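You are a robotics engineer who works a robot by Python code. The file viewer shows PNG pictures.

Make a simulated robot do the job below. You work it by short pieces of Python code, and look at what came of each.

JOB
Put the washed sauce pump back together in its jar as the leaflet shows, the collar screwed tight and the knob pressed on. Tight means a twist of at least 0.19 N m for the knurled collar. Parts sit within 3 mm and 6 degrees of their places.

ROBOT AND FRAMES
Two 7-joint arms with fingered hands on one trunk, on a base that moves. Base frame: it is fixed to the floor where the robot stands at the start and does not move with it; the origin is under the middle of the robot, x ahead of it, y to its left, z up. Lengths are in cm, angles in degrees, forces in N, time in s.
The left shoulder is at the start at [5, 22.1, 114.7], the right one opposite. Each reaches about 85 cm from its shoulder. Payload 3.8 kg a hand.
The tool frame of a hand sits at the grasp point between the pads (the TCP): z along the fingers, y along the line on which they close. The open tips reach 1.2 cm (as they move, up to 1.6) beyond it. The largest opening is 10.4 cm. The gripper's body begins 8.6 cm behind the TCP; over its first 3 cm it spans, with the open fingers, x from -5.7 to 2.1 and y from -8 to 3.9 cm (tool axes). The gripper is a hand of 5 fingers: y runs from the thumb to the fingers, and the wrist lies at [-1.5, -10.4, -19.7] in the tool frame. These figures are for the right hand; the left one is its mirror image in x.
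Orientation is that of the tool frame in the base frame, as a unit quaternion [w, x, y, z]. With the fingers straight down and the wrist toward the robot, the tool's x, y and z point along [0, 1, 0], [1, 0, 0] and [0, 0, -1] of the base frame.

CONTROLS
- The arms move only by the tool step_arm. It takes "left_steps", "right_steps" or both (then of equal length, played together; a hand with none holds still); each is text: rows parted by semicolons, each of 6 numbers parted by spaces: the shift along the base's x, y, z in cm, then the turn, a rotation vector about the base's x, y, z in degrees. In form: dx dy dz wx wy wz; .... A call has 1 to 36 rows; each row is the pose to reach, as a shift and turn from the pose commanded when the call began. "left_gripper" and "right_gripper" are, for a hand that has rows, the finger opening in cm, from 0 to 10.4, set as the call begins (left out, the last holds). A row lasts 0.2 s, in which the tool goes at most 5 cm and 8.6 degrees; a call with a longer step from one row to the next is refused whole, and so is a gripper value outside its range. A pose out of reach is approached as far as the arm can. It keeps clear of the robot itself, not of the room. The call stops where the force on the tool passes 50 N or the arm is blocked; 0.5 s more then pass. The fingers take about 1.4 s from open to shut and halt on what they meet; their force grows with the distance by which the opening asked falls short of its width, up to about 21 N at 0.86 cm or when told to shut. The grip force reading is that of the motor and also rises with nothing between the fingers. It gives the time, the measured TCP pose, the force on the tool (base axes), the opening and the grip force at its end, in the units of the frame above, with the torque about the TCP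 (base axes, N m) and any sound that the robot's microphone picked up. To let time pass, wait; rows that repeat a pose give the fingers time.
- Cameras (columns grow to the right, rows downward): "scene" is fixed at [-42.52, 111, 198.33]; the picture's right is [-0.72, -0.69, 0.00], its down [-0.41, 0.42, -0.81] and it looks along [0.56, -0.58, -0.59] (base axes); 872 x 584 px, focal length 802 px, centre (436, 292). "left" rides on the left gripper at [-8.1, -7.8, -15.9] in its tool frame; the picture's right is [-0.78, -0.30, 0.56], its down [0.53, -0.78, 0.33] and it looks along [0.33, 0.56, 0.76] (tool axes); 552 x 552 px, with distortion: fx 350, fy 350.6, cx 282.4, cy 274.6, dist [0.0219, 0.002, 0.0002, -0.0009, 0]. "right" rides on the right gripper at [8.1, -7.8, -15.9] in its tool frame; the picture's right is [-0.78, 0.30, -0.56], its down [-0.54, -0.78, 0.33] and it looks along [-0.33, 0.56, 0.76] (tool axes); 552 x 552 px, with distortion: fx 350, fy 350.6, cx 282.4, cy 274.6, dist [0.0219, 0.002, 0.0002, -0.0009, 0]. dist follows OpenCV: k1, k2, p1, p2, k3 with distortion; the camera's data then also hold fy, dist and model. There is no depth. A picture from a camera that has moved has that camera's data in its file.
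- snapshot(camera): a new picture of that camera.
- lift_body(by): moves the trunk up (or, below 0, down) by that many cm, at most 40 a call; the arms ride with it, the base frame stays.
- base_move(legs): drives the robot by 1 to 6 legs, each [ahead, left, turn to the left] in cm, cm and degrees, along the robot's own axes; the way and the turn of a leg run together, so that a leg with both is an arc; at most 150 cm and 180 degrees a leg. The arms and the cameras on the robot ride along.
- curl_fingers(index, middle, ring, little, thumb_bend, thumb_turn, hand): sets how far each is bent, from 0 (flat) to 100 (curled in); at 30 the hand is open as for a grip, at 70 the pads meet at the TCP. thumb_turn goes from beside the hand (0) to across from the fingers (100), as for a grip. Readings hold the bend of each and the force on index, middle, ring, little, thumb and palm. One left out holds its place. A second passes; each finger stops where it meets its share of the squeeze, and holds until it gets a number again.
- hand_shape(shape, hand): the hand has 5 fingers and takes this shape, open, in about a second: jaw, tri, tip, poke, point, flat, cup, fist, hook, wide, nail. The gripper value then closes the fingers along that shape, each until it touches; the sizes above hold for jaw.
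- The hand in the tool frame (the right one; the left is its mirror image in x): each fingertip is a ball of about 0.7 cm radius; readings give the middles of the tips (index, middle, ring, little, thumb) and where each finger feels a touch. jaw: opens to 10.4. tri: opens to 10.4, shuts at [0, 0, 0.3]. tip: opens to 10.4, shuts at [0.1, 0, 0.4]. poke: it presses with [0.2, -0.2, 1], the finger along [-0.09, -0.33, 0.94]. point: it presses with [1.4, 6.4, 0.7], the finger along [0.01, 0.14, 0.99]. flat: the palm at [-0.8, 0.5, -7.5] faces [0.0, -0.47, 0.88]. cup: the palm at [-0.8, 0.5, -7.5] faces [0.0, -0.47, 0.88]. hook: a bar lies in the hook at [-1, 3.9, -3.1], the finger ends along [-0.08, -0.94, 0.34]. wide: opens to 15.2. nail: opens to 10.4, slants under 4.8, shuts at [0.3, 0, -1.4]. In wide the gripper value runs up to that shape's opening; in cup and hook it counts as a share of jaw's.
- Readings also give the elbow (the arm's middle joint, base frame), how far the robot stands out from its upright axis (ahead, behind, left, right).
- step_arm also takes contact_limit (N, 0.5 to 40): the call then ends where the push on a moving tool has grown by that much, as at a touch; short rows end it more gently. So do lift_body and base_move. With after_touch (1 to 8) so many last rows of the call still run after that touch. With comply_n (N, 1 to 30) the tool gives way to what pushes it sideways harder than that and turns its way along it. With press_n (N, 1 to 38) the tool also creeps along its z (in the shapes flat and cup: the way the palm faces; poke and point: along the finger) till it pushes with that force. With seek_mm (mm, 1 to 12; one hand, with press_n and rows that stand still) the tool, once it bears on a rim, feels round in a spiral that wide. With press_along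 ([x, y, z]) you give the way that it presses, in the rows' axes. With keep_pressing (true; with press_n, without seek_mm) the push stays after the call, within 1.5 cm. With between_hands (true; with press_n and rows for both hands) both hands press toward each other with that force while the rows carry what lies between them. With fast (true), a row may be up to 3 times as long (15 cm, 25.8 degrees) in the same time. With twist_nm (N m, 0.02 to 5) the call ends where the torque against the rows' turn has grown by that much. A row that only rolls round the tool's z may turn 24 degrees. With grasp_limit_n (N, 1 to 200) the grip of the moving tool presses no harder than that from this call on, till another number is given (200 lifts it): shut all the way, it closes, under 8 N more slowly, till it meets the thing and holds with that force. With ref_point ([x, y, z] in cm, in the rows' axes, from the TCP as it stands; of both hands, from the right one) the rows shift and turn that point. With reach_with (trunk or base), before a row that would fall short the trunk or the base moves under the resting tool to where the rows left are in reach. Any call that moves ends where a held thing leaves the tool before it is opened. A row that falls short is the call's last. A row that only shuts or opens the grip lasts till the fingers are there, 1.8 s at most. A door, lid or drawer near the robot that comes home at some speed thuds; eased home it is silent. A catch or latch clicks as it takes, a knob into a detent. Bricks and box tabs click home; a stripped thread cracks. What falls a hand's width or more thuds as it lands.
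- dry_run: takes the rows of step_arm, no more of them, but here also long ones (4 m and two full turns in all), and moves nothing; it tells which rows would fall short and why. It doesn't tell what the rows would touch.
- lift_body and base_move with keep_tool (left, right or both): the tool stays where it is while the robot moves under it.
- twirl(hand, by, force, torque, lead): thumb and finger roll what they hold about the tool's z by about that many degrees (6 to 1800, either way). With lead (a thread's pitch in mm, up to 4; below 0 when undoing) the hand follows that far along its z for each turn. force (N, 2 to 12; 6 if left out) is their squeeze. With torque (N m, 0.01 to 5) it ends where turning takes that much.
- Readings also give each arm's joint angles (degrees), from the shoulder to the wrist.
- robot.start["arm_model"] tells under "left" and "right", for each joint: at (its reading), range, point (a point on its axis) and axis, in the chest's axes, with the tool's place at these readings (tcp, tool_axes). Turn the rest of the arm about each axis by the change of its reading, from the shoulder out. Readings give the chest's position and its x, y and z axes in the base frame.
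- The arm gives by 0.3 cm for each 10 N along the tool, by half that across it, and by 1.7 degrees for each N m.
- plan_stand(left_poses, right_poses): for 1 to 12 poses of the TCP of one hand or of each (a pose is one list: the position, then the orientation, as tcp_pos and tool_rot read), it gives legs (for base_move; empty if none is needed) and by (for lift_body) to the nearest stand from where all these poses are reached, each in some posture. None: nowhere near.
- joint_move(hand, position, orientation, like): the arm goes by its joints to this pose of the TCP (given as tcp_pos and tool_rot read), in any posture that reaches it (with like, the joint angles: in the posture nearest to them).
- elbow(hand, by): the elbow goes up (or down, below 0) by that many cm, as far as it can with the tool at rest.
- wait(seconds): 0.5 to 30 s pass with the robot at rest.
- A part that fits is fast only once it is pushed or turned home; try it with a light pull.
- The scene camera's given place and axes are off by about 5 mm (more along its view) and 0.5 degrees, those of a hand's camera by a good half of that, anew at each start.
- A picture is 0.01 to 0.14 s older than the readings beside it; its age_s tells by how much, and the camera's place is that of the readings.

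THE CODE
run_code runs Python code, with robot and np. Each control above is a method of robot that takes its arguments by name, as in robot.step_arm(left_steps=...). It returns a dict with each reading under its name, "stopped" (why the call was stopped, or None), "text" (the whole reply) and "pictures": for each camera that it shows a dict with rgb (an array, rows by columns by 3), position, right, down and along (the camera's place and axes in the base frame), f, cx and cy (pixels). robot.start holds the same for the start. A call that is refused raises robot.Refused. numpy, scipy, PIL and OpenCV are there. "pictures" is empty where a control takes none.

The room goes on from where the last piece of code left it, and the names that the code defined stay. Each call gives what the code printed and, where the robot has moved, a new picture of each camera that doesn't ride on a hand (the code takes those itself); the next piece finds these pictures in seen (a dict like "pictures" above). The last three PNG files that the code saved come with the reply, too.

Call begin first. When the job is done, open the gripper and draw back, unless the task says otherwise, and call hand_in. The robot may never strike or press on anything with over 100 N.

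Request:
begin()

```text
The code runs in /workdir/runs/start0.
time: 0.0
left_tcp_pos: [51.21, 30.11, 113.32]
left_tool_rot: [0.0, 0.707, 0.707, 0.0]
left_force: [-0.2, 0.0, 0.3]
left_wrist_torque: [-0.01, 0.01, 0.02]
left_opening: 10.35
left_grasp_force: 0.0
left_shape: jaw
left_bend: [30.0, 30.0, 30.0, 30.0, 30.0, 97.0]
left_finger forces: [0.0, 0.0, 0.0, 0.0, 0.0, 0.0]
left_fingertips: [[-0.66, 5.82, 0.28], [1.12, 5.82, 0.43], [2.85, 5.98, 0.04], [4.27, 5.72, -1.84], [0.02, -5.93, 0.21]]
left_joint angles: [72.2, 54.3, -23.5, 108.3, 61.8, -106.5, 29.8]
left_elbow: [22.64, 44.91, 109.55]
right_tcp_pos: [48.43, -21.43, 118.99]
right_tool_rot: [0.0, 0.707, 0.707, 0.001]
right_force: [0.3, 1.0, -0.5]
right_wrist_torque: [0.0, -0.01, -0.01]
right_opening: 10.36
right_grasp_force: 0.1
right_shape: jaw
right_bend: [30.0, 30.0, 30.0, 30.0, 30.0, 97.0]
right_finger forces: [0.1, 0.0, 0.0, 0.1, 0.1, 0.0]
right_fingertips: [[0.62, 5.79, 0.3], [-1.05, 5.9, 0.44], [-2.79, 5.87, 0.01], [-4.27, 5.66, -1.9], [-0.1, -5.92, 0.24]]
right_joint angles: [94.0, 48.9, -41.1, 109.3, -110.6, 111.9, -135.0]
right_elbow: [26.1, -42.65, 115.77]
trunk travel left (down, up): [-22.5, 23.1]
robot x, y, heading: [-0.29, -0.05, 0.1]
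stands out: [58.8, 32.5, 53.1, 50.8]
chest position: [1.17, -0.08, 115.13]
chest axes: [[0.99, 0.0, -0.1411], [0.0, 1.0, 0.0], [0.1411, 0.0, 0.99]]
at 0 s; pictures: scene
```

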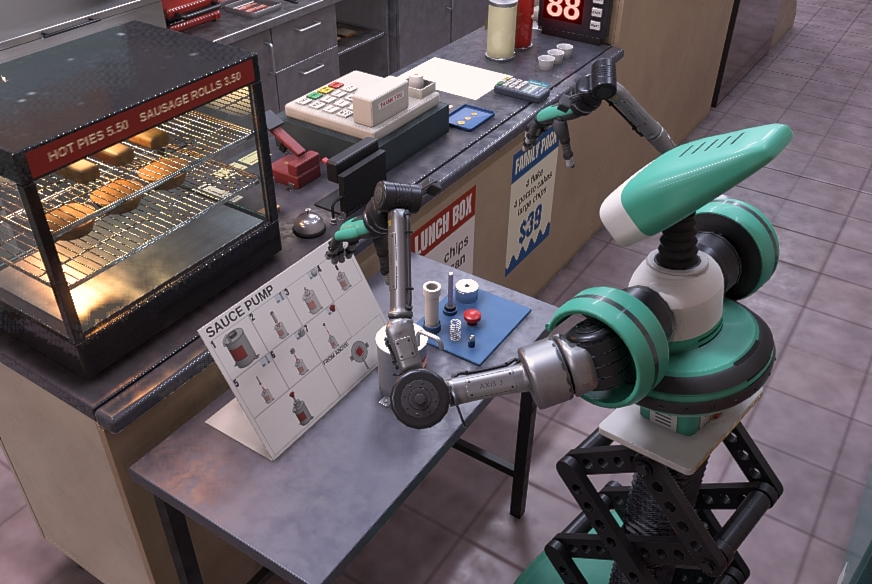

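```python
from PIL import Image
import json
print(robot.start.keys())
def save(p,name,scale=1,box=None):
    im=Image.fromarray(p['rgb'])
    if box: im=im.crop(box)
    if scale!=1: im=im.resize((int(im.width*scale),int(im.height*scale)),Image.LANCZOS)
    im.save(name)
for c in ['left','right']:
    r=robot.snapshot(camera=c)
    p=r['pictures'][c]
    print({k:v for k,v in p.items() if k!='rgb'})
    save(p,c+'.png',1.6)
p=robot.start['pictures']['scene']
print({k:v for k,v in p.items() if k!='rgb'})
save(p,'s.png',3,(180,220,560,480))
print(robot.start['arm_model'])
```

```text
dict_keys(['stopped', 'text', 'time', 'left_tcp_pos', 'left_tool_rot', 'left_force', 'left_wrist_torque', 'left_opening', 'left_grasp_force', 'left_shape', 'left_bend', 'left_finger forces', 'left_fingertips', 'left_joint angles', 'left_elbow', 'right_tcp_pos', 'right_tool_rot', 'right_force', 'right_wrist_torque', 'right_opening', 'right_grasp_force', 'right_shape', 'right_bend', 'right_finger forces', 'right_fingertips', 'right_joint angles', 'right_elbow', 'trunk travel left (down, up)', 'robot x, y, heading', 'stands out', 'chest position', 'chest axes', 'pictures', 'arm_model'])
{'position': array([ 43.36,  22.08, 129.14]), 'right': array([-0.2954, -0.7759, -0.5574]), 'down': array([-0.777 ,  0.5346, -0.3323]), 'along': array([ 0.5558,  0.335 , -0.7608]), 'f': 350.0, 'cx': 282.4, 'cy': 274.6, 'fy': 350.6, 'dist': array([ 0.0219,  0.002 ,  0.0002, -0.0009,  0.    ]), 'model': 'radial', 'age_s': 0.037}
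{'position': array([ 40.66, -13.34, 134.8 ]), 'right': array([ 0.2944, -0.7762,  0.5575]), 'down': array([-0.7777, -0.5336, -0.3323]), 'along': array([ 0.5554, -0.3358, -0.7608]), 'f': 350.0, 'cx': 282.4, 'cy': 274.6, 'fy': 350.6, 'dist': array([ 0.0219,  0.002 ,  0.0002, -0.0009,  0.    ]), 'model': 'radial', 'age_s': 0.024}
{'position': array([-42.52, 111.  , 198.33]), 'right': array([-0.72  , -0.6939,  0.    ]), 'down': array([-0.4086,  0.424 , -0.8083]), 'along': array([ 0.5609, -0.582 , -0.5888]), 'f': 802.3, 'cx': 436.0, 'cy': 292.0, 'age_s': 0.04}
{'left': {'at': [72.15, 54.31, -23.5, 108.29, 61.76, -106.55, 29.77], 'range': [[-66.0, 170.0], [-23.0, 147.0], [-147.0, 147.0], [2.0, 144.0], [-164.0, 164.0], [-115.0, 115.0], [-172.0, 172.0]], 'point': [[3.97, 15.21, 0.02], [3.97, 22.11, 0.02], [8.83, 29.22, -1.54], [21.93, 45.14, -2.9], [28.07, 42.21, 5.61], [36.66, 31.59, 23.25], [40.56, 31.6, 19.37]], 'axis': [[0.0, -1.0, 0.0], [0.3062, 0.0, 0.952], [-0.5554, -0.8122, 0.1786], [0.5869, -0.535, -0.6077], [-0.385, 0.4759, -0.7908], [-0.3497, -0.8682, -0.3522], [-0.7091, -0.0004, 0.7051]], 'slides': [False, False, False, False, False, False, False], 'tcp': [49.8, 30.1, 5.21], 'tool_axes': [[-0.0004, 1.0, 0.0002], [0.9899, 0.0004, 0.1419], [0.1419, 0.0002, -0.9899]]}, 'right': {'at': [94.03, 48.89, -41.05, 109.3, -110.63, 111.89, -134.98], 'range': [[-66.0, 170.0], [-23.0, 147.0], [-147.0, 147.0], [2.0, 144.0], [-164.0, 164.0], [-115.0, 115.0], [-172.0, 172.0]], 'point': [[3.97, -15.21, 0.02], [3.97, -22.11, 0.02], [9.71, -28.71, 0.43], [24.42, -42.84, 3.7], [28.77, -37.63, 12.24], [33.21, -22.99, 28.47], [37.1, -22.99, 24.58]], 'axis': [[0.0, -1.0, 0.0], [0.0706, 0.0, -0.9975], [0.6558, -0.7535, 0.0464], [-0.6131, -0.4958, 0.615], [0.1989, 0.6565, 0.7276], [-0.4994, 0.7067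, -0.5012], [0.7083, -0.0001, -0.706]], 'slides': [False, False, False, False, False, False, False], 'tcp': [46.32, -21.49, 10.41], 'tool_axes': [[0.0, 1.0, -0.0002], [0.99, 0.0001, 0.1408], [0.1408, -0.0002, -0.99]]}}
at 0 s; pictures: left.png, right.png, s.png
```

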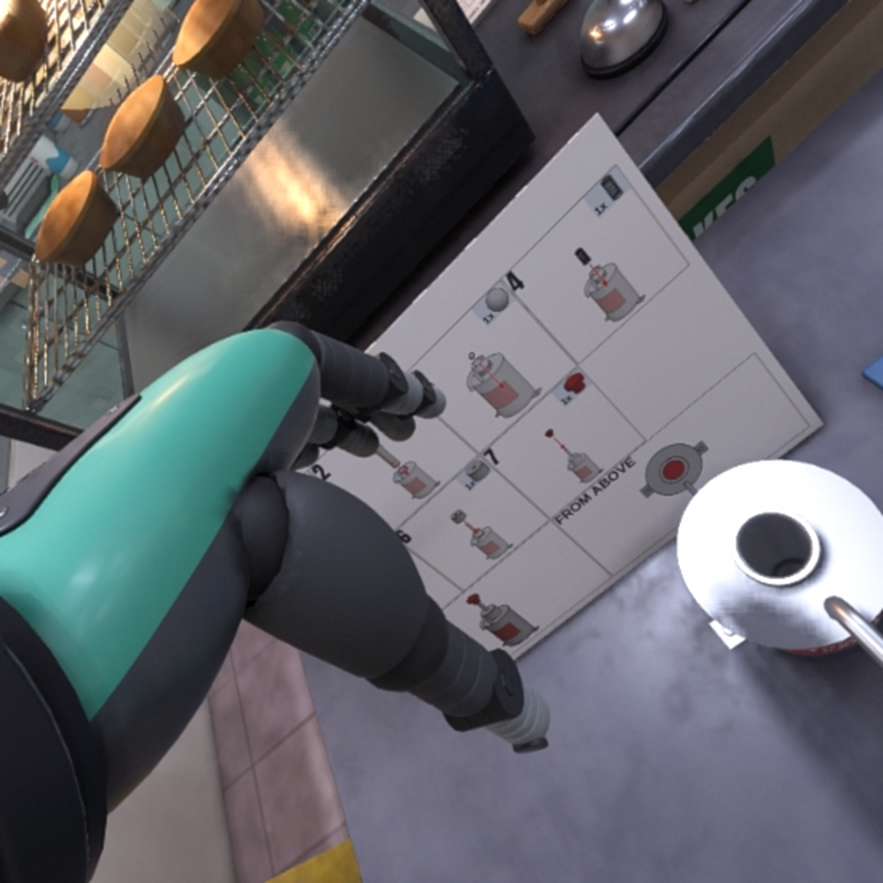

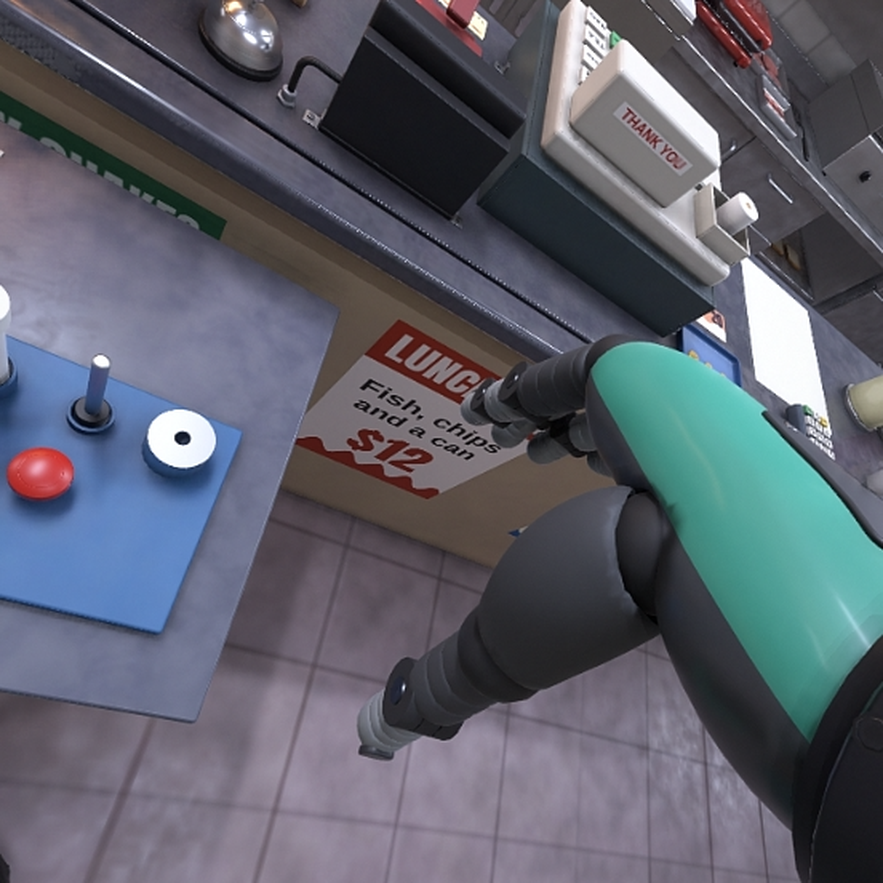

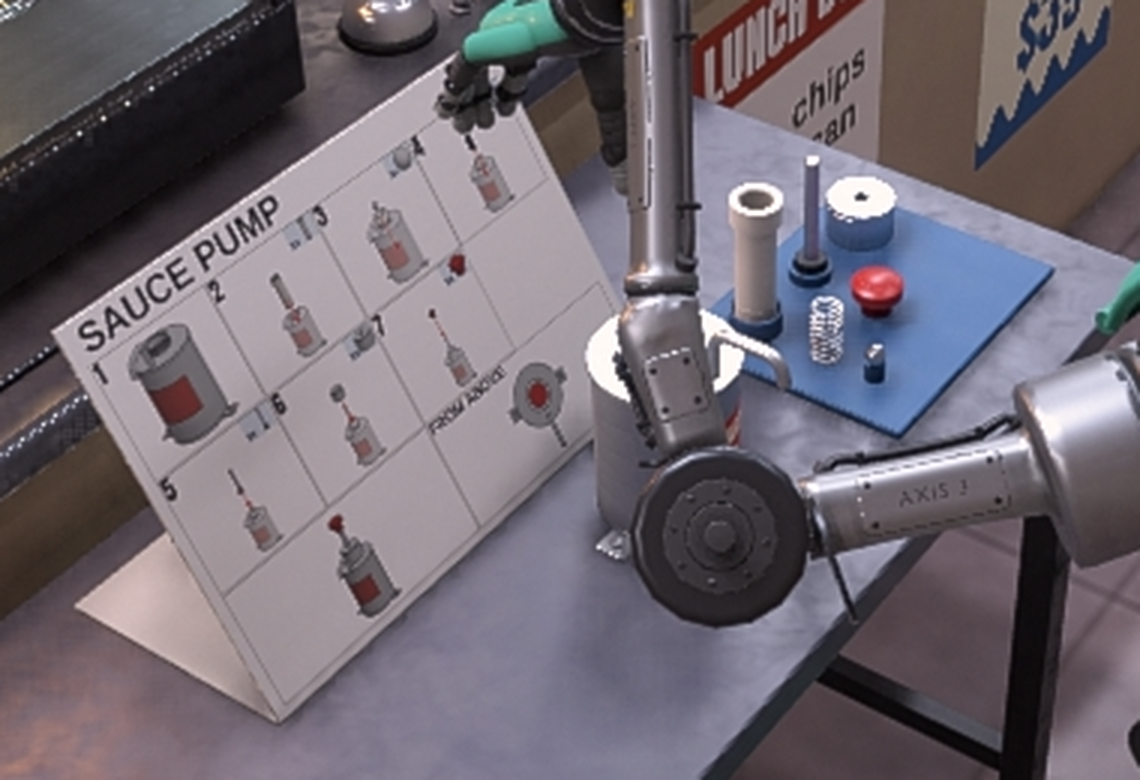

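```python
import cv2
from scipy.spatial.transform import Rotation as Rot
np.set_printoptions(precision=2,suppress=True,linewidth=150)
def Kof(p): return np.array([[p['f'],0,p['cx']],[0,p.get('fy',p['f']),p['cy']],[0,0,1.]])
def camR(p):
    M=np.array([p['right'],p['down'],p['along']]).T
    u,s,vt=np.linalg.svd(M); return u@vt
def ray(p,u,v):
    d=np.array(p.get('dist',np.zeros(5)),float)
    n=cv2.undistortPoints(np.array([[[u,v]]],float),Kof(p),d)[0,0]
    r=camR(p)@np.array([n[0],n[1],1.]); return np.array(p['position'],float), r/np.linalg.norm(r)
def proj(p,X):
    X=np.atleast_2d(np.array(X,float)); Xc=(X-p['position'])@camR(p)
    uv,_=cv2.projectPoints(Xc,np.zeros(3),np.zeros(3),Kof(p),np.array(p.get('dist',np.zeros(5)),float))
    return uv[:,0,:].squeeze()
def tri(*obs):
    A=np.zeros((3,3));b=np.zeros(3);rs=[]
    for p,u,v in obs:
        o,d=ray(p,u,v);M=np.eye(3)-np.outer(d,d);A+=M;b+=M@o;rs.append((o,M))
    X=np.linalg.solve(A,b)
    return X,np.array([np.linalg.norm(M@(X-o)) for o,M in rs])
def onz(p,u,v,z):
    o,d=ray(p,u,v); return o+d*(z-o[2])/d[2]
def snap(c): return robot.snapshot(camera=c)['pictures'][c]
S0=robot.start['pictures']['scene'];L0=snap('left');R0=snap('right')
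sc=lambda x,y:(S0,180+x/3,220+y/3)
print('collar top',tri((R0,182/1.6,438/1.6),sc(862,197)))
print('rod top',tri((R0,101/1.6,361/1.6),sc(812,160)))
print('knob',tri((R0,40/1.6,471/1.6),sc(877,284)))
print('mat corner',tri((R0,162/1.6,631/1.6),sc(1053,269)))
print('leaflet tr',tri((L0,597/1.6,114/1.6),sc(470,47)))
print('tab',tri((L0,728/1.6,636/1.6),sc(612,545)))
for z in (88,90,92,94): print(onz(L0,777/1.6,547/1.6,z))
```

```text
collar top (array([ 62.99, -11.  ,  82.33]), array([1.06, 1.06]))
rod top (array([61.98, -3.65, 90.1 ]), array([1.03, 1.03]))
knob (array([55.02, -3.97, 81.57]), array([1.01, 1.01]))
mat corner (array([ 48.4 , -18.46,  78.91]), array([1.09, 1.09]))
leaflet tr (array([ 80.89,  15.15, 100.92]), array([0.52, 0.52]))
tab (array([50.34, 28.91, 79.35]), array([1.13, 1.13]))
[51.89 21.7  88.  ]
[51.47 21.71 90.  ]
[51.06 21.73 92.  ]
[50.65 21.75 94.  ]
at 0 s; pictures: none, as the robot has not moved
```

```python
def q2R(q): return Rot.from_quat([q[1],q[2],q[3],q[0]])
def R2q(R):
    x,y,z,w=R.as_quat(); return [float(w),float(x),float(y),float(z)]
ST={'r':robot.start}
def upd(r):
    ST['r']=r; return r
def pose(h):
    r=ST['r']; return np.array(r[h+'_tcp_pos'],float), q2R(r[h+'_tool_rot'])
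def fmt(rows): return '; '.join(' '.join('%.3f'%v for v in r) for r in rows)
def mkrows(dp,rv,sp=4.0,sa=7.5,n=None):
    dp=np.array(dp,float);rv=np.array(rv,float)
    if n is None: n=max(1,int(np.ceil(max(np.linalg.norm(dp)/sp,np.linalg.norm(rv)/sa))))
    return [np.r_[dp*(i+1)/n,rv*(i+1)/n] for i in range(n)]
def show(h,r=None):
    r=r or ST['r']
    print(h,'t',r['time'],'pos',r[h+'_tcp_pos'],'q',r[h+'_tool_rot'],'F',r[h+'_force'],'T',r[h+'_wrist_torque'],'open',r[h+'_opening'],'gf',r[h+'_grasp_force'],'ff',r[h+'_finger forces'],'stop',r['stopped'])
def step(h,rows,grip=None,**kw):
    a={h+'_steps':fmt(rows)}
    if grip is not None: a[h+'_gripper']=grip
    return upd(robot.step_arm(**a,**kw))
def rel(h,dp,rv=(0,0,0),sp=4.0,sa=7.5,n=None,hold=0,**kw):
    rows=mkrows(dp,rv,sp,sa,n); rows+= [rows[-1]]*hold
    return step(h,rows,**kw)
def goto(h,P,R=None,sp=4.0,sa=7.5,dry=False,**kw):
    p,R0_=pose(h)
    rv=np.zeros(3) if R is None else (R*R0_.inv()).as_rotvec(degrees=True)
    if dry: return robot.dry_run(**{h+'_steps':fmt(mkrows(np.array(P)-p,rv,sp,sa))})['text']
    return rel(h,np.array(P)-p,rv,sp,sa,**kw)
DOWN=Rot.from_matrix(np.array([[0,1,0],[1,0,0],[0,0,-1.]]).T)
def Rz(a): return Rot.from_euler('z',a,degrees=True)
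def Ry(a): return Rot.from_euler('y',a,degrees=True)
def Rx(a): return Rot.from_euler('x',a,degrees=True)
print(onz(S0,272,460,78),onz(S0,205,421,78), onz(S0,197,330,101))
r=rel('left',(-2,14,0)); print(r['text']); print(r['pictures'].keys())
L1=snap('left'); save(L1,'left.png',2)
```

```text
[56.3  55.23 78.  ] [75.09 58.43 78.  ] [ 74.82  55.87 101.  ]
time: 1.4
left_tcp_pos: [49.17, 44.13, 113.29]
left_tool_rot: [0.0, 0.707, 0.707, 0.0]
left_force: [0.7, 0.3, -0.6]
left_wrist_torque: [0.01, 0.04, -0.01]
left_opening: 10.35
left_grasp_force: 0.1
left_shape: jaw
left_bend: [30.0, 30.0, 30.0, 30.0, 30.0, 97.0]
left_finger forces: [0.0, 0.0, 0.0, 0.0, 0.1, 0.0]
left_fingertips: [[-0.66, 5.82, 0.28], [1.12, 5.82, 0.43], [2.85, 5.98, 0.04], [4.27, 5.72, -1.84], [0.02, -5.93, 0.21]]
left_joint angles: [61.1, 73.3, -13.6, 98.7, 74.6, -95.3, 12.2]
left_elbow: [13.89, 49.99, 111.42]
right_tcp_pos: [48.56, -21.49, 118.9]
right_tool_rot: [-0.001, 0.707, 0.707, 0.0]
right_force: [-0.4, 0.3, -0.5]
right_wrist_torque: [-0.05, 0.0, 0.03]
right_opening: 10.36
right_grasp_force: 0.0
right_shape: jaw
right_bend: [30.0, 30.0, 30.0, 30.0, 30.0, 97.0]
right_finger forces: [0.1, 0.0, 0.0, 0.1, 0.1, 0.0]
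right_fingertips: [[0.62, 5.79, 0.3], [-1.05, 5.9, 0.44], [-2.79, 5.87, 0.01], [-4.27, 5.66, -1.9], [-0.1, -5.92, 0.24]]
right_joint angles: [94.0, 48.9, -41.1, 109.3, -110.7, 111.8, -135.0]
right_elbow: [25.91, -42.75, 115.17]
left joints allow a turn about the tool's z of: [80.0, -50.0]
trunk travel left (down, up): [-22.5, 23.1]
robot x, y, heading: [-0.29, -0.05, 0.1]
stands out: [56.8, 32.5, 56.5, 50.9]
chest position: [1.21, -0.12, 115.13]
chest axes: [[0.99, 0.0, -0.1414], [0.0, 1.0, 0.0004], [0.1414, -0.0004, 0.99]]
dict_keys([])
at 1 s; pictures: scene, left.png
```

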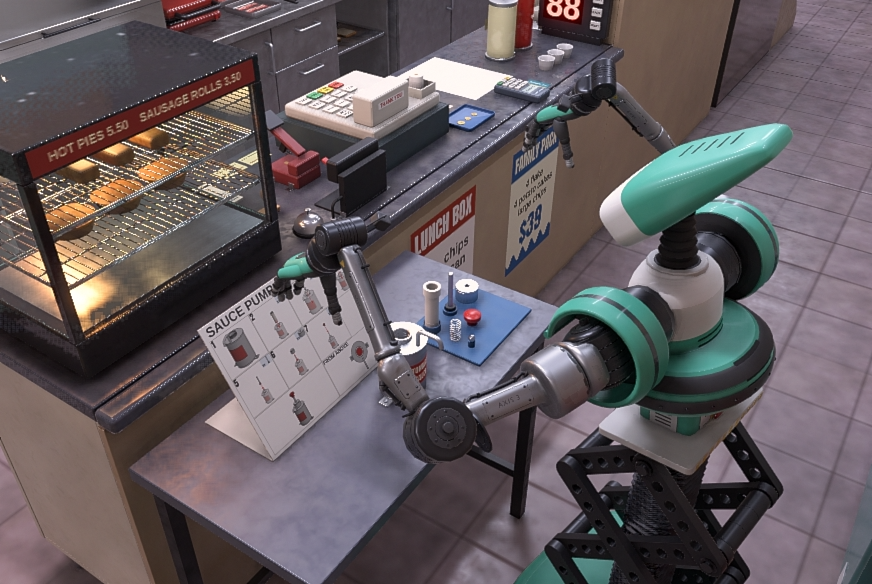

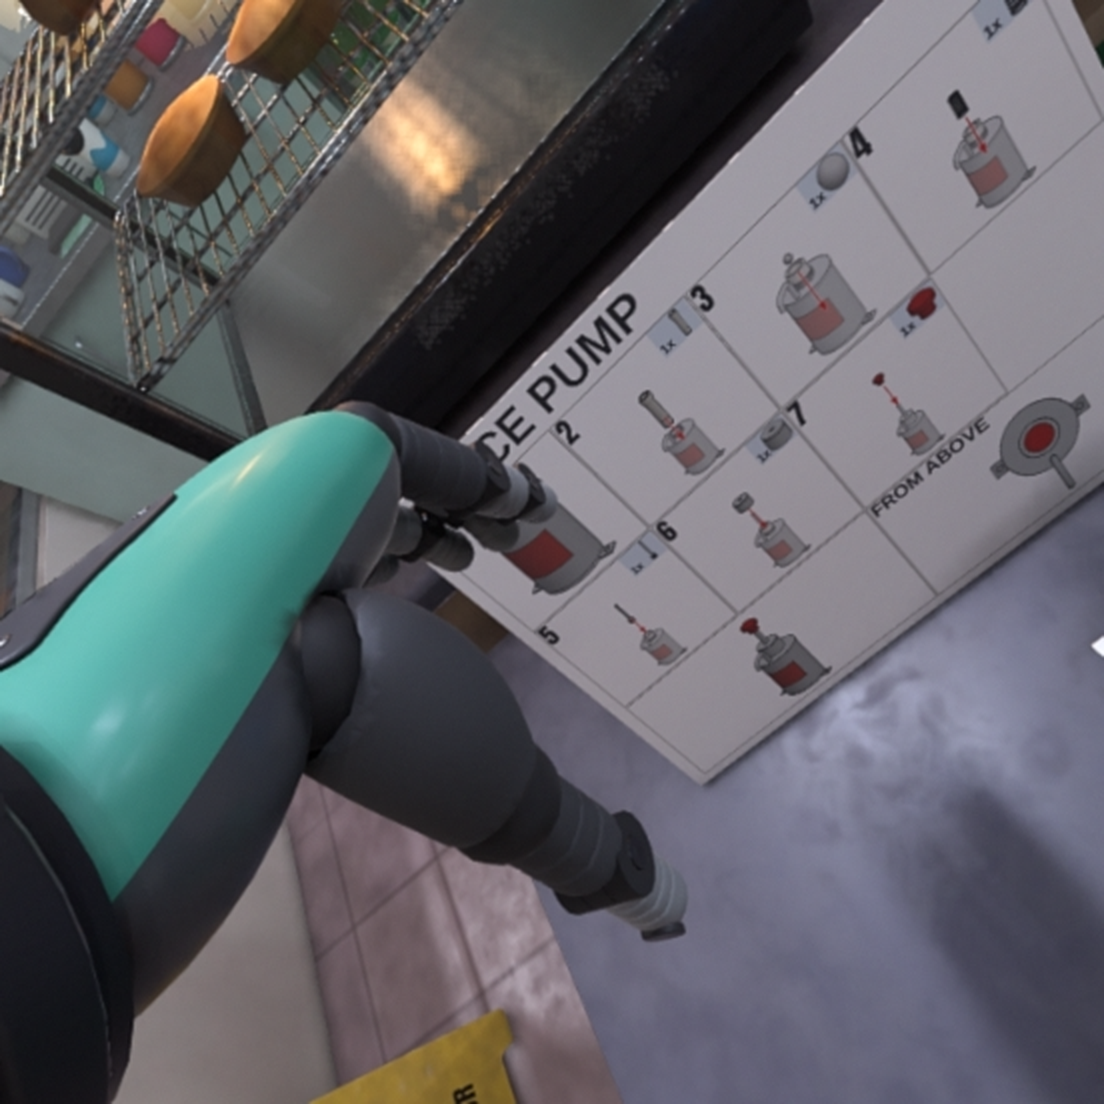

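```python
print('4',tri((L0,516/1.6,282/1.6),(L1,861/2,144/2)))
print('7',tri((L0,493/1.6,457/1.6),(L1,797/2,413/2)))
print('knobabove',tri((L0,673/1.6,468/1.6),(L1,1041/2,437/2)))
print('6',tri((L0,404/1.6,536/1.6),(L1,666/2,531/2)))
print('bl',tri((S0,272,460),(L1,703/2,784/2)))
print('knob8',tri((L0,473/1.6,598/1.6),(L1,750/2,625/2)))
print('knob7',tri((L0,549/1.6,433/1.6),(L1,879/2,379/2)))
```

```text
4 (array([ 71.69,  25.78, 101.19]), array([0.05, 0.05]))
7 (array([65.75, 35.  , 93.63]), array([0.1, 0.1]))
knobabove (array([61.46, 24.64, 83.84]), array([0.06, 0.06]))
6 (array([64.15, 44.96, 93.44]), array([0.05, 0.05]))
bl (array([54.52, 55.21, 78.78]), array([1.06, 1.06]))
knob8 (array([59.41, 44.61, 85.92]), array([0.01, 0.01]))
knob7 (array([65.51, 30.46, 92.34]), array([0.02, 0.02]))
at 1 s; pictures: none, as the robot has not moved
```

```python
pts=np.array([[71.69,25.78,101.19],[65.75,35,93.63],[61.46,24.64,83.84],[64.15,44.96,93.44],[59.41,44.61,85.92],[65.51,30.46,92.34]])
LC=pts.mean(0);u,s,vt=np.linalg.svd(pts-LC);LN=vt[2]*np.sign(vt[2][2]);print(LC,LN,s)
LX=np.cross([0,0,1],LN);LX/=np.linalg.norm(LX);LY=np.cross(LX,LN)
print(LX,LY)
def rect(p,C,X,Y,w,h,res=25):
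    a,b=np.meshgrid((np.arange(int(w*res))/res-w/2),(np.arange(int(h*res))/res-h/2))
    P=np.array(C)+a[...,None]*np.array(X)+b[...,None]*np.array(Y)
    uv=proj(p,P.reshape(-1,3)).reshape(a.shape+(2,)).astype(np.float32)
    return cv2.remap(p['rgb'],uv[...,0],uv[...,1],cv2.INTER_CUBIC)
r=goto('left',(55,47,103.5));show('left')
L2=snap('left')
r=goto('left',(57,36,104));show('left')
L3=snap('left')
Image.fromarray(rect(L2,LC+[0,0,0],LX,LY,44,34,30)).save('a.png')
Image.fromarray(rect(L3,LC+[0,0,0],LX,LY,44,34,30)).save('b.png')
```

```text
[64.66 34.24 91.73] [-0.85 -0.13  0.51] [21.26 15.19  0.19]
[ 0.15 -0.99  0.  ] [-0.51 -0.08 -0.86]
left t 2.7 pos [55.01, 47.01, 103.54] q [0.0, 0.707, 0.707, 0.0] F [0.0, -0.2, -0.5] T [-0.01, 0.02, -0.02] open 10.35 gf 0.1 ff [0.0, 0.1, 0.0, 0.0, 0.0, 0.0] stop None
left t 3.7 pos [57.04, 35.9, 104.22] q [-0.001, 0.706, 0.708, 0.0] F [-0.3, -0.5, 0.0] T [-0.01, 0.01, 0.0] open 10.35 gf 0.1 ff [0.1, 0.0, 0.1, 0.0, 0.0, 0.1] stop None
at 4 s; pictures: scene, a.png, b.png
```

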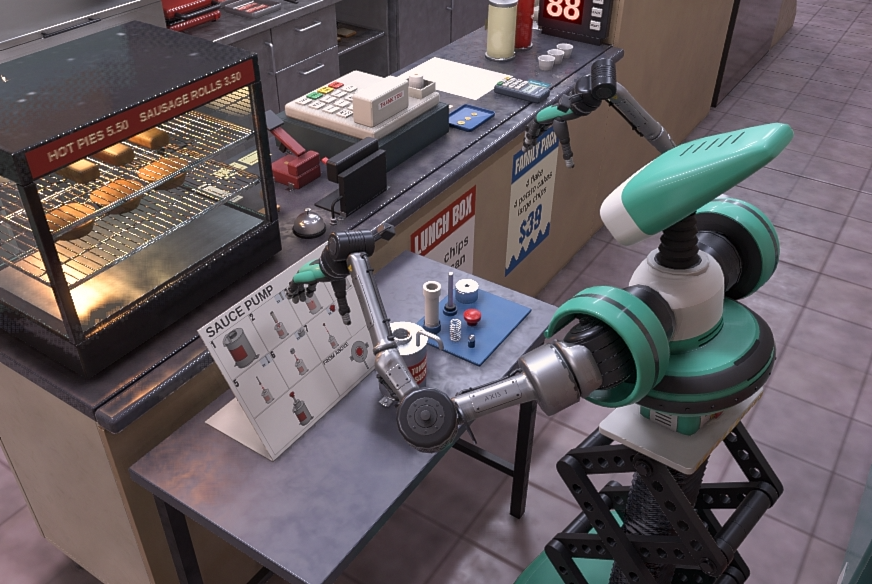

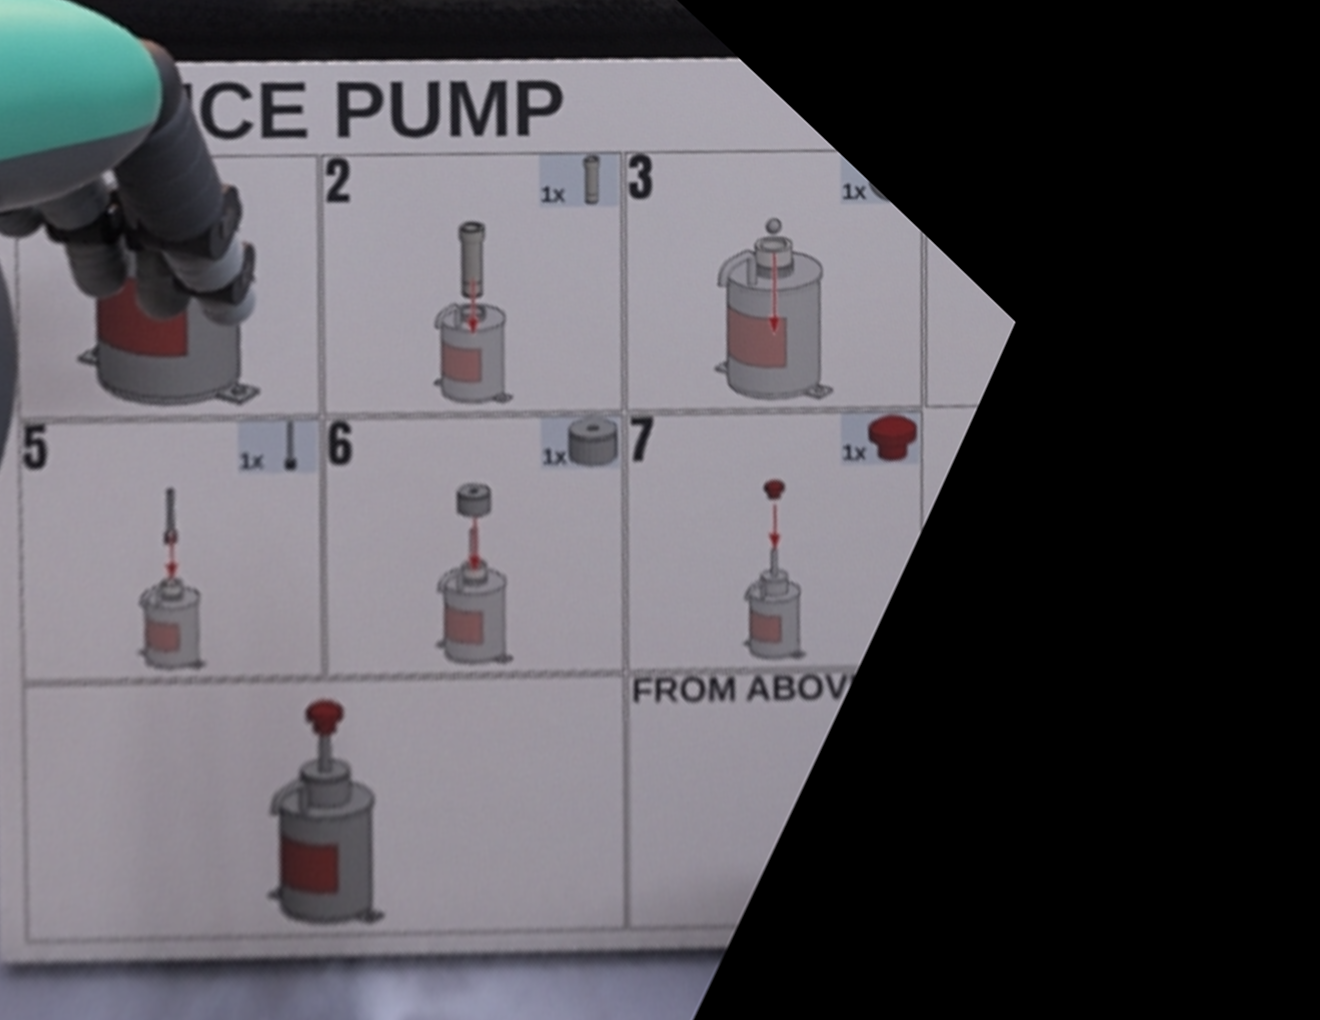

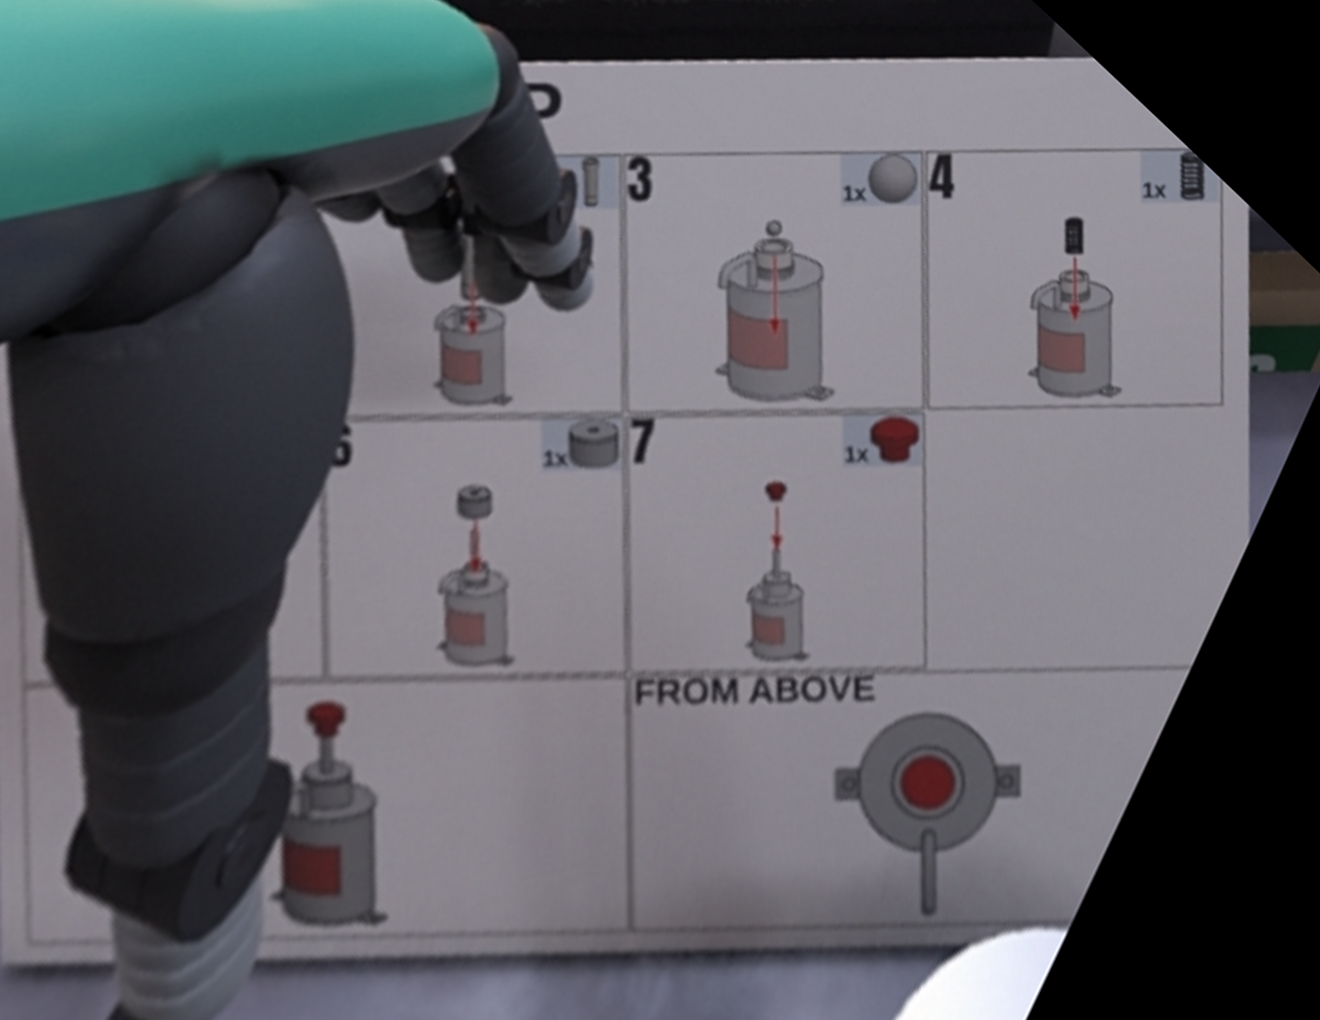

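```python
r=goto('left',(46,34,108));show('left')
L4=snap('left')
r=goto('right',(50,-4,103));show('right');print(r['right_joint angles'],r['right_elbow'])
R1=snap('right')
save(L4,'left.png',2);save(R1,'right.png',2)
```

```text
left t 4.9 pos [45.84, 33.96, 107.79] q [0.0, 0.706, 0.708, 0.002] F [0.2, -0.5, -1.0] T [-0.02, 0.01, 0.03] open 10.35 gf 0.1 ff [0.1, 0.0, 0.2, 0.0, 0.0, 0.0] stop None
right t 6.7 pos [50.09, -3.96, 103.0] q [0.0, 0.707, 0.707, 0.001] F [-0.8, 0.4, -0.2] T [-0.02, 0.0, 0.03] open 10.36 gf 0.1 ff [0.0, 0.0, 0.0, 0.0, 0.0, 0.0] stop None
[90.9, 32.7, -69.1, 112.9, -125.6, 98.2, -109.3] [31.01, -35.54, 112.61]
at 7 s; pictures: scene, left.png, right.png
```

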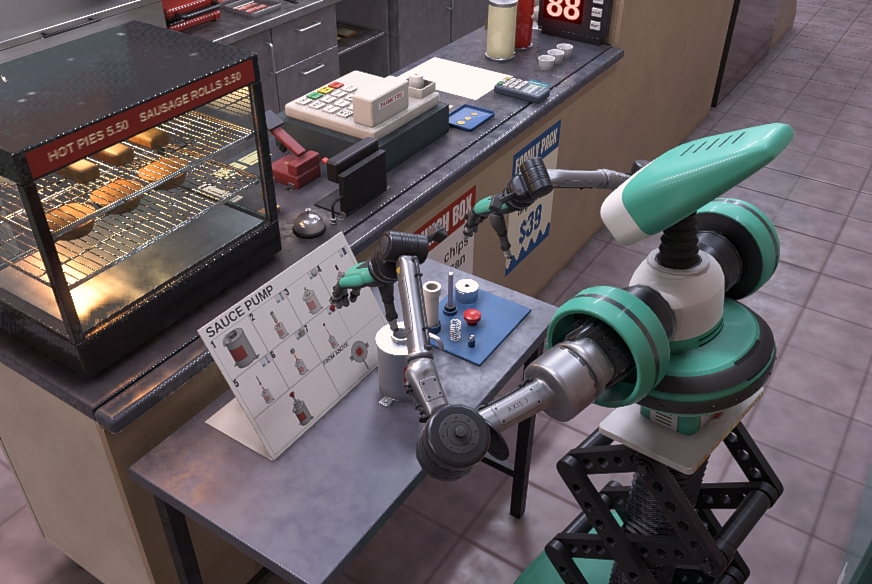

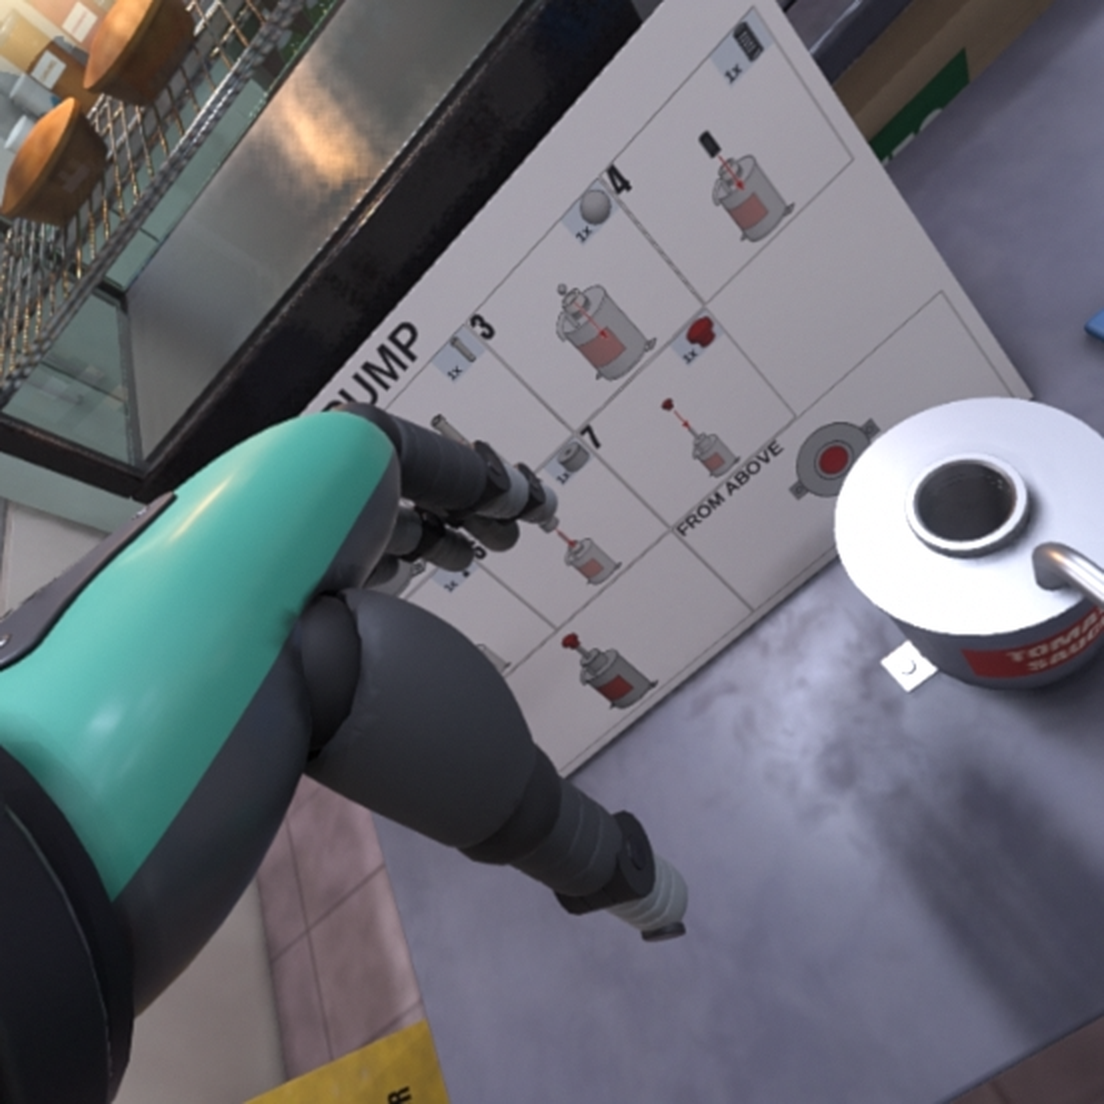

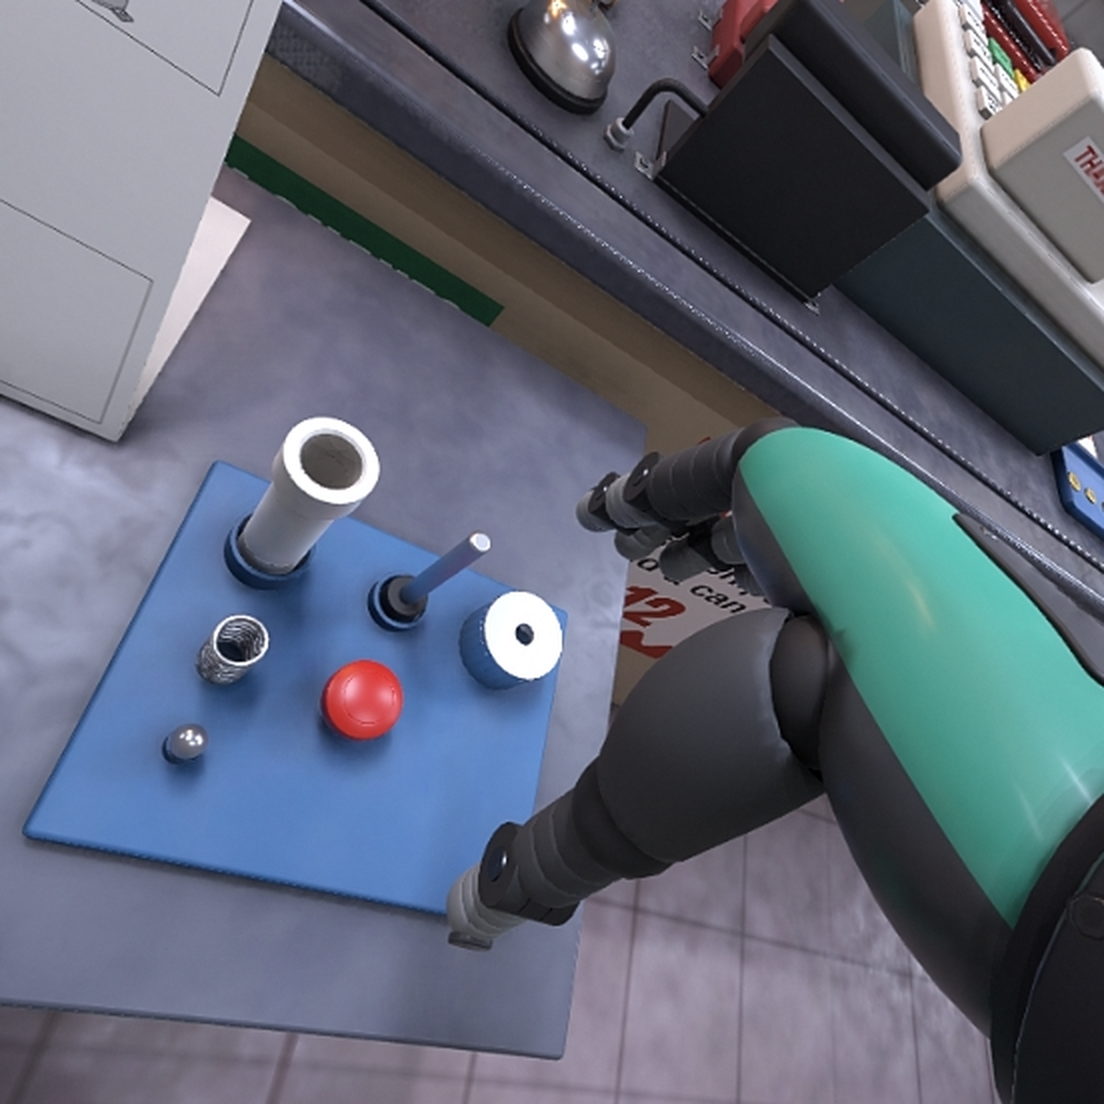

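```python
VR=[]
def view(h,lst=None):
    r=upd(robot.snapshot(camera=h)); p=r['pictures'][h]; p['tcp']=np.array(r[h+'_tcp_pos']);p['q']=r[h+'_tool_rot'];p['hand']=h
    if lst is not None: lst.append(p)
    return p
view('right',VR)
for P,a in [((42,-8,98),0),((52,-8,100),35),((48,5,102),-30)]:
    r=goto('right',P,Rz(a)*DOWN);show('right');print(r['right_joint angles'],r['right_elbow'])
    view('right',VR)
for i in (1,2,3): save(VR[i],'r%d.png'%i,2)
```

```text
Traceback (most recent call last):
  File "code7", line 7, in <module>
    view('right',VR)
    ~~~~^^^^^^^^^^^^
  File "code7", line 4, in view
    r=upd(robot.snapshot(camera=h)); p=r['pictures'][h]; p['tcp']=np.array(r[h+'_tcp_pos']);p['q']=r[h+'_tool_rot'];p['hand']=h
                                                                           ~^^^^^^^^^^^^^^
KeyError: 'right_tcp_pos'
at 7 s; pictures: none, as the robot has not moved
```

```python
print(ST['r'].keys())
upd(robot.wait(seconds=0.5))
def view(h,lst=None):
    p=snap(h); r=ST['r']; p['tcp']=np.array(r[h+'_tcp_pos']);p['q']=r[h+'_tool_rot'];p['hand']=h
    if lst is not None: lst.append(p)
    return p
view('right',VR)
for P,a in [((42,-8,98),0),((52,-8,100),35),((48,5,102),-30)]:
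    r=goto('right',P,Rz(a)*DOWN);show('right');print(r['right_joint angles'],r['right_elbow'])
    view('right',VR)
for i in (1,2,3): save(VR[i],'r%d.png'%i,2)
```

```text
dict_keys(['stopped', 'text', 'taken', 'pictures'])
right t 8.2 pos [41.98, -8.15, 98.01] q [0.0, 0.707, 0.707, 0.002] F [-0.5, -0.8, -0.1] T [0.03, -0.03, -0.01] open 10.37 gf 0.0 ff [0.0, 0.1, 0.1, 0.0, 0.1, 0.0] stop None
[83.8, 46.6, -70.6, 135.1, -128.1, 98.5, -100.4] [26.85, -41.25, 110.64]
right t 9.8 pos [51.95, -7.88, 100.21] q [0.0, 0.462, 0.887, -0.001] F [-0.1, -0.8, -0.2] T [0.01, 0.0, 0.01] open 10.37 gf 0.0 ff [0.0, 0.1, 0.1, 0.0, 0.0, 0.1] stop None
[85.0, 46.5, -66.4, 110.7, -110.2, 73.2, -152.9] [26.48, -41.6, 111.16]
right t 12.0 pos [48.08, 4.85, 101.81] q [0.002, 0.867, 0.499, -0.002] F [0.1, -0.3, -0.3] T [0.05, -0.01, 0.01] open 10.37 gf 0.0 ff [0.1, 0.1, 0.0, 0.1, 0.0, 0.0] stop None
[104.2, 8.7, -84.8, 95.9, -117.9, 111.1, -70.5] [34.07, -23.64, 118.56]
at 12 s; pictures: scene, r1.png, r2.png, r3.png
```

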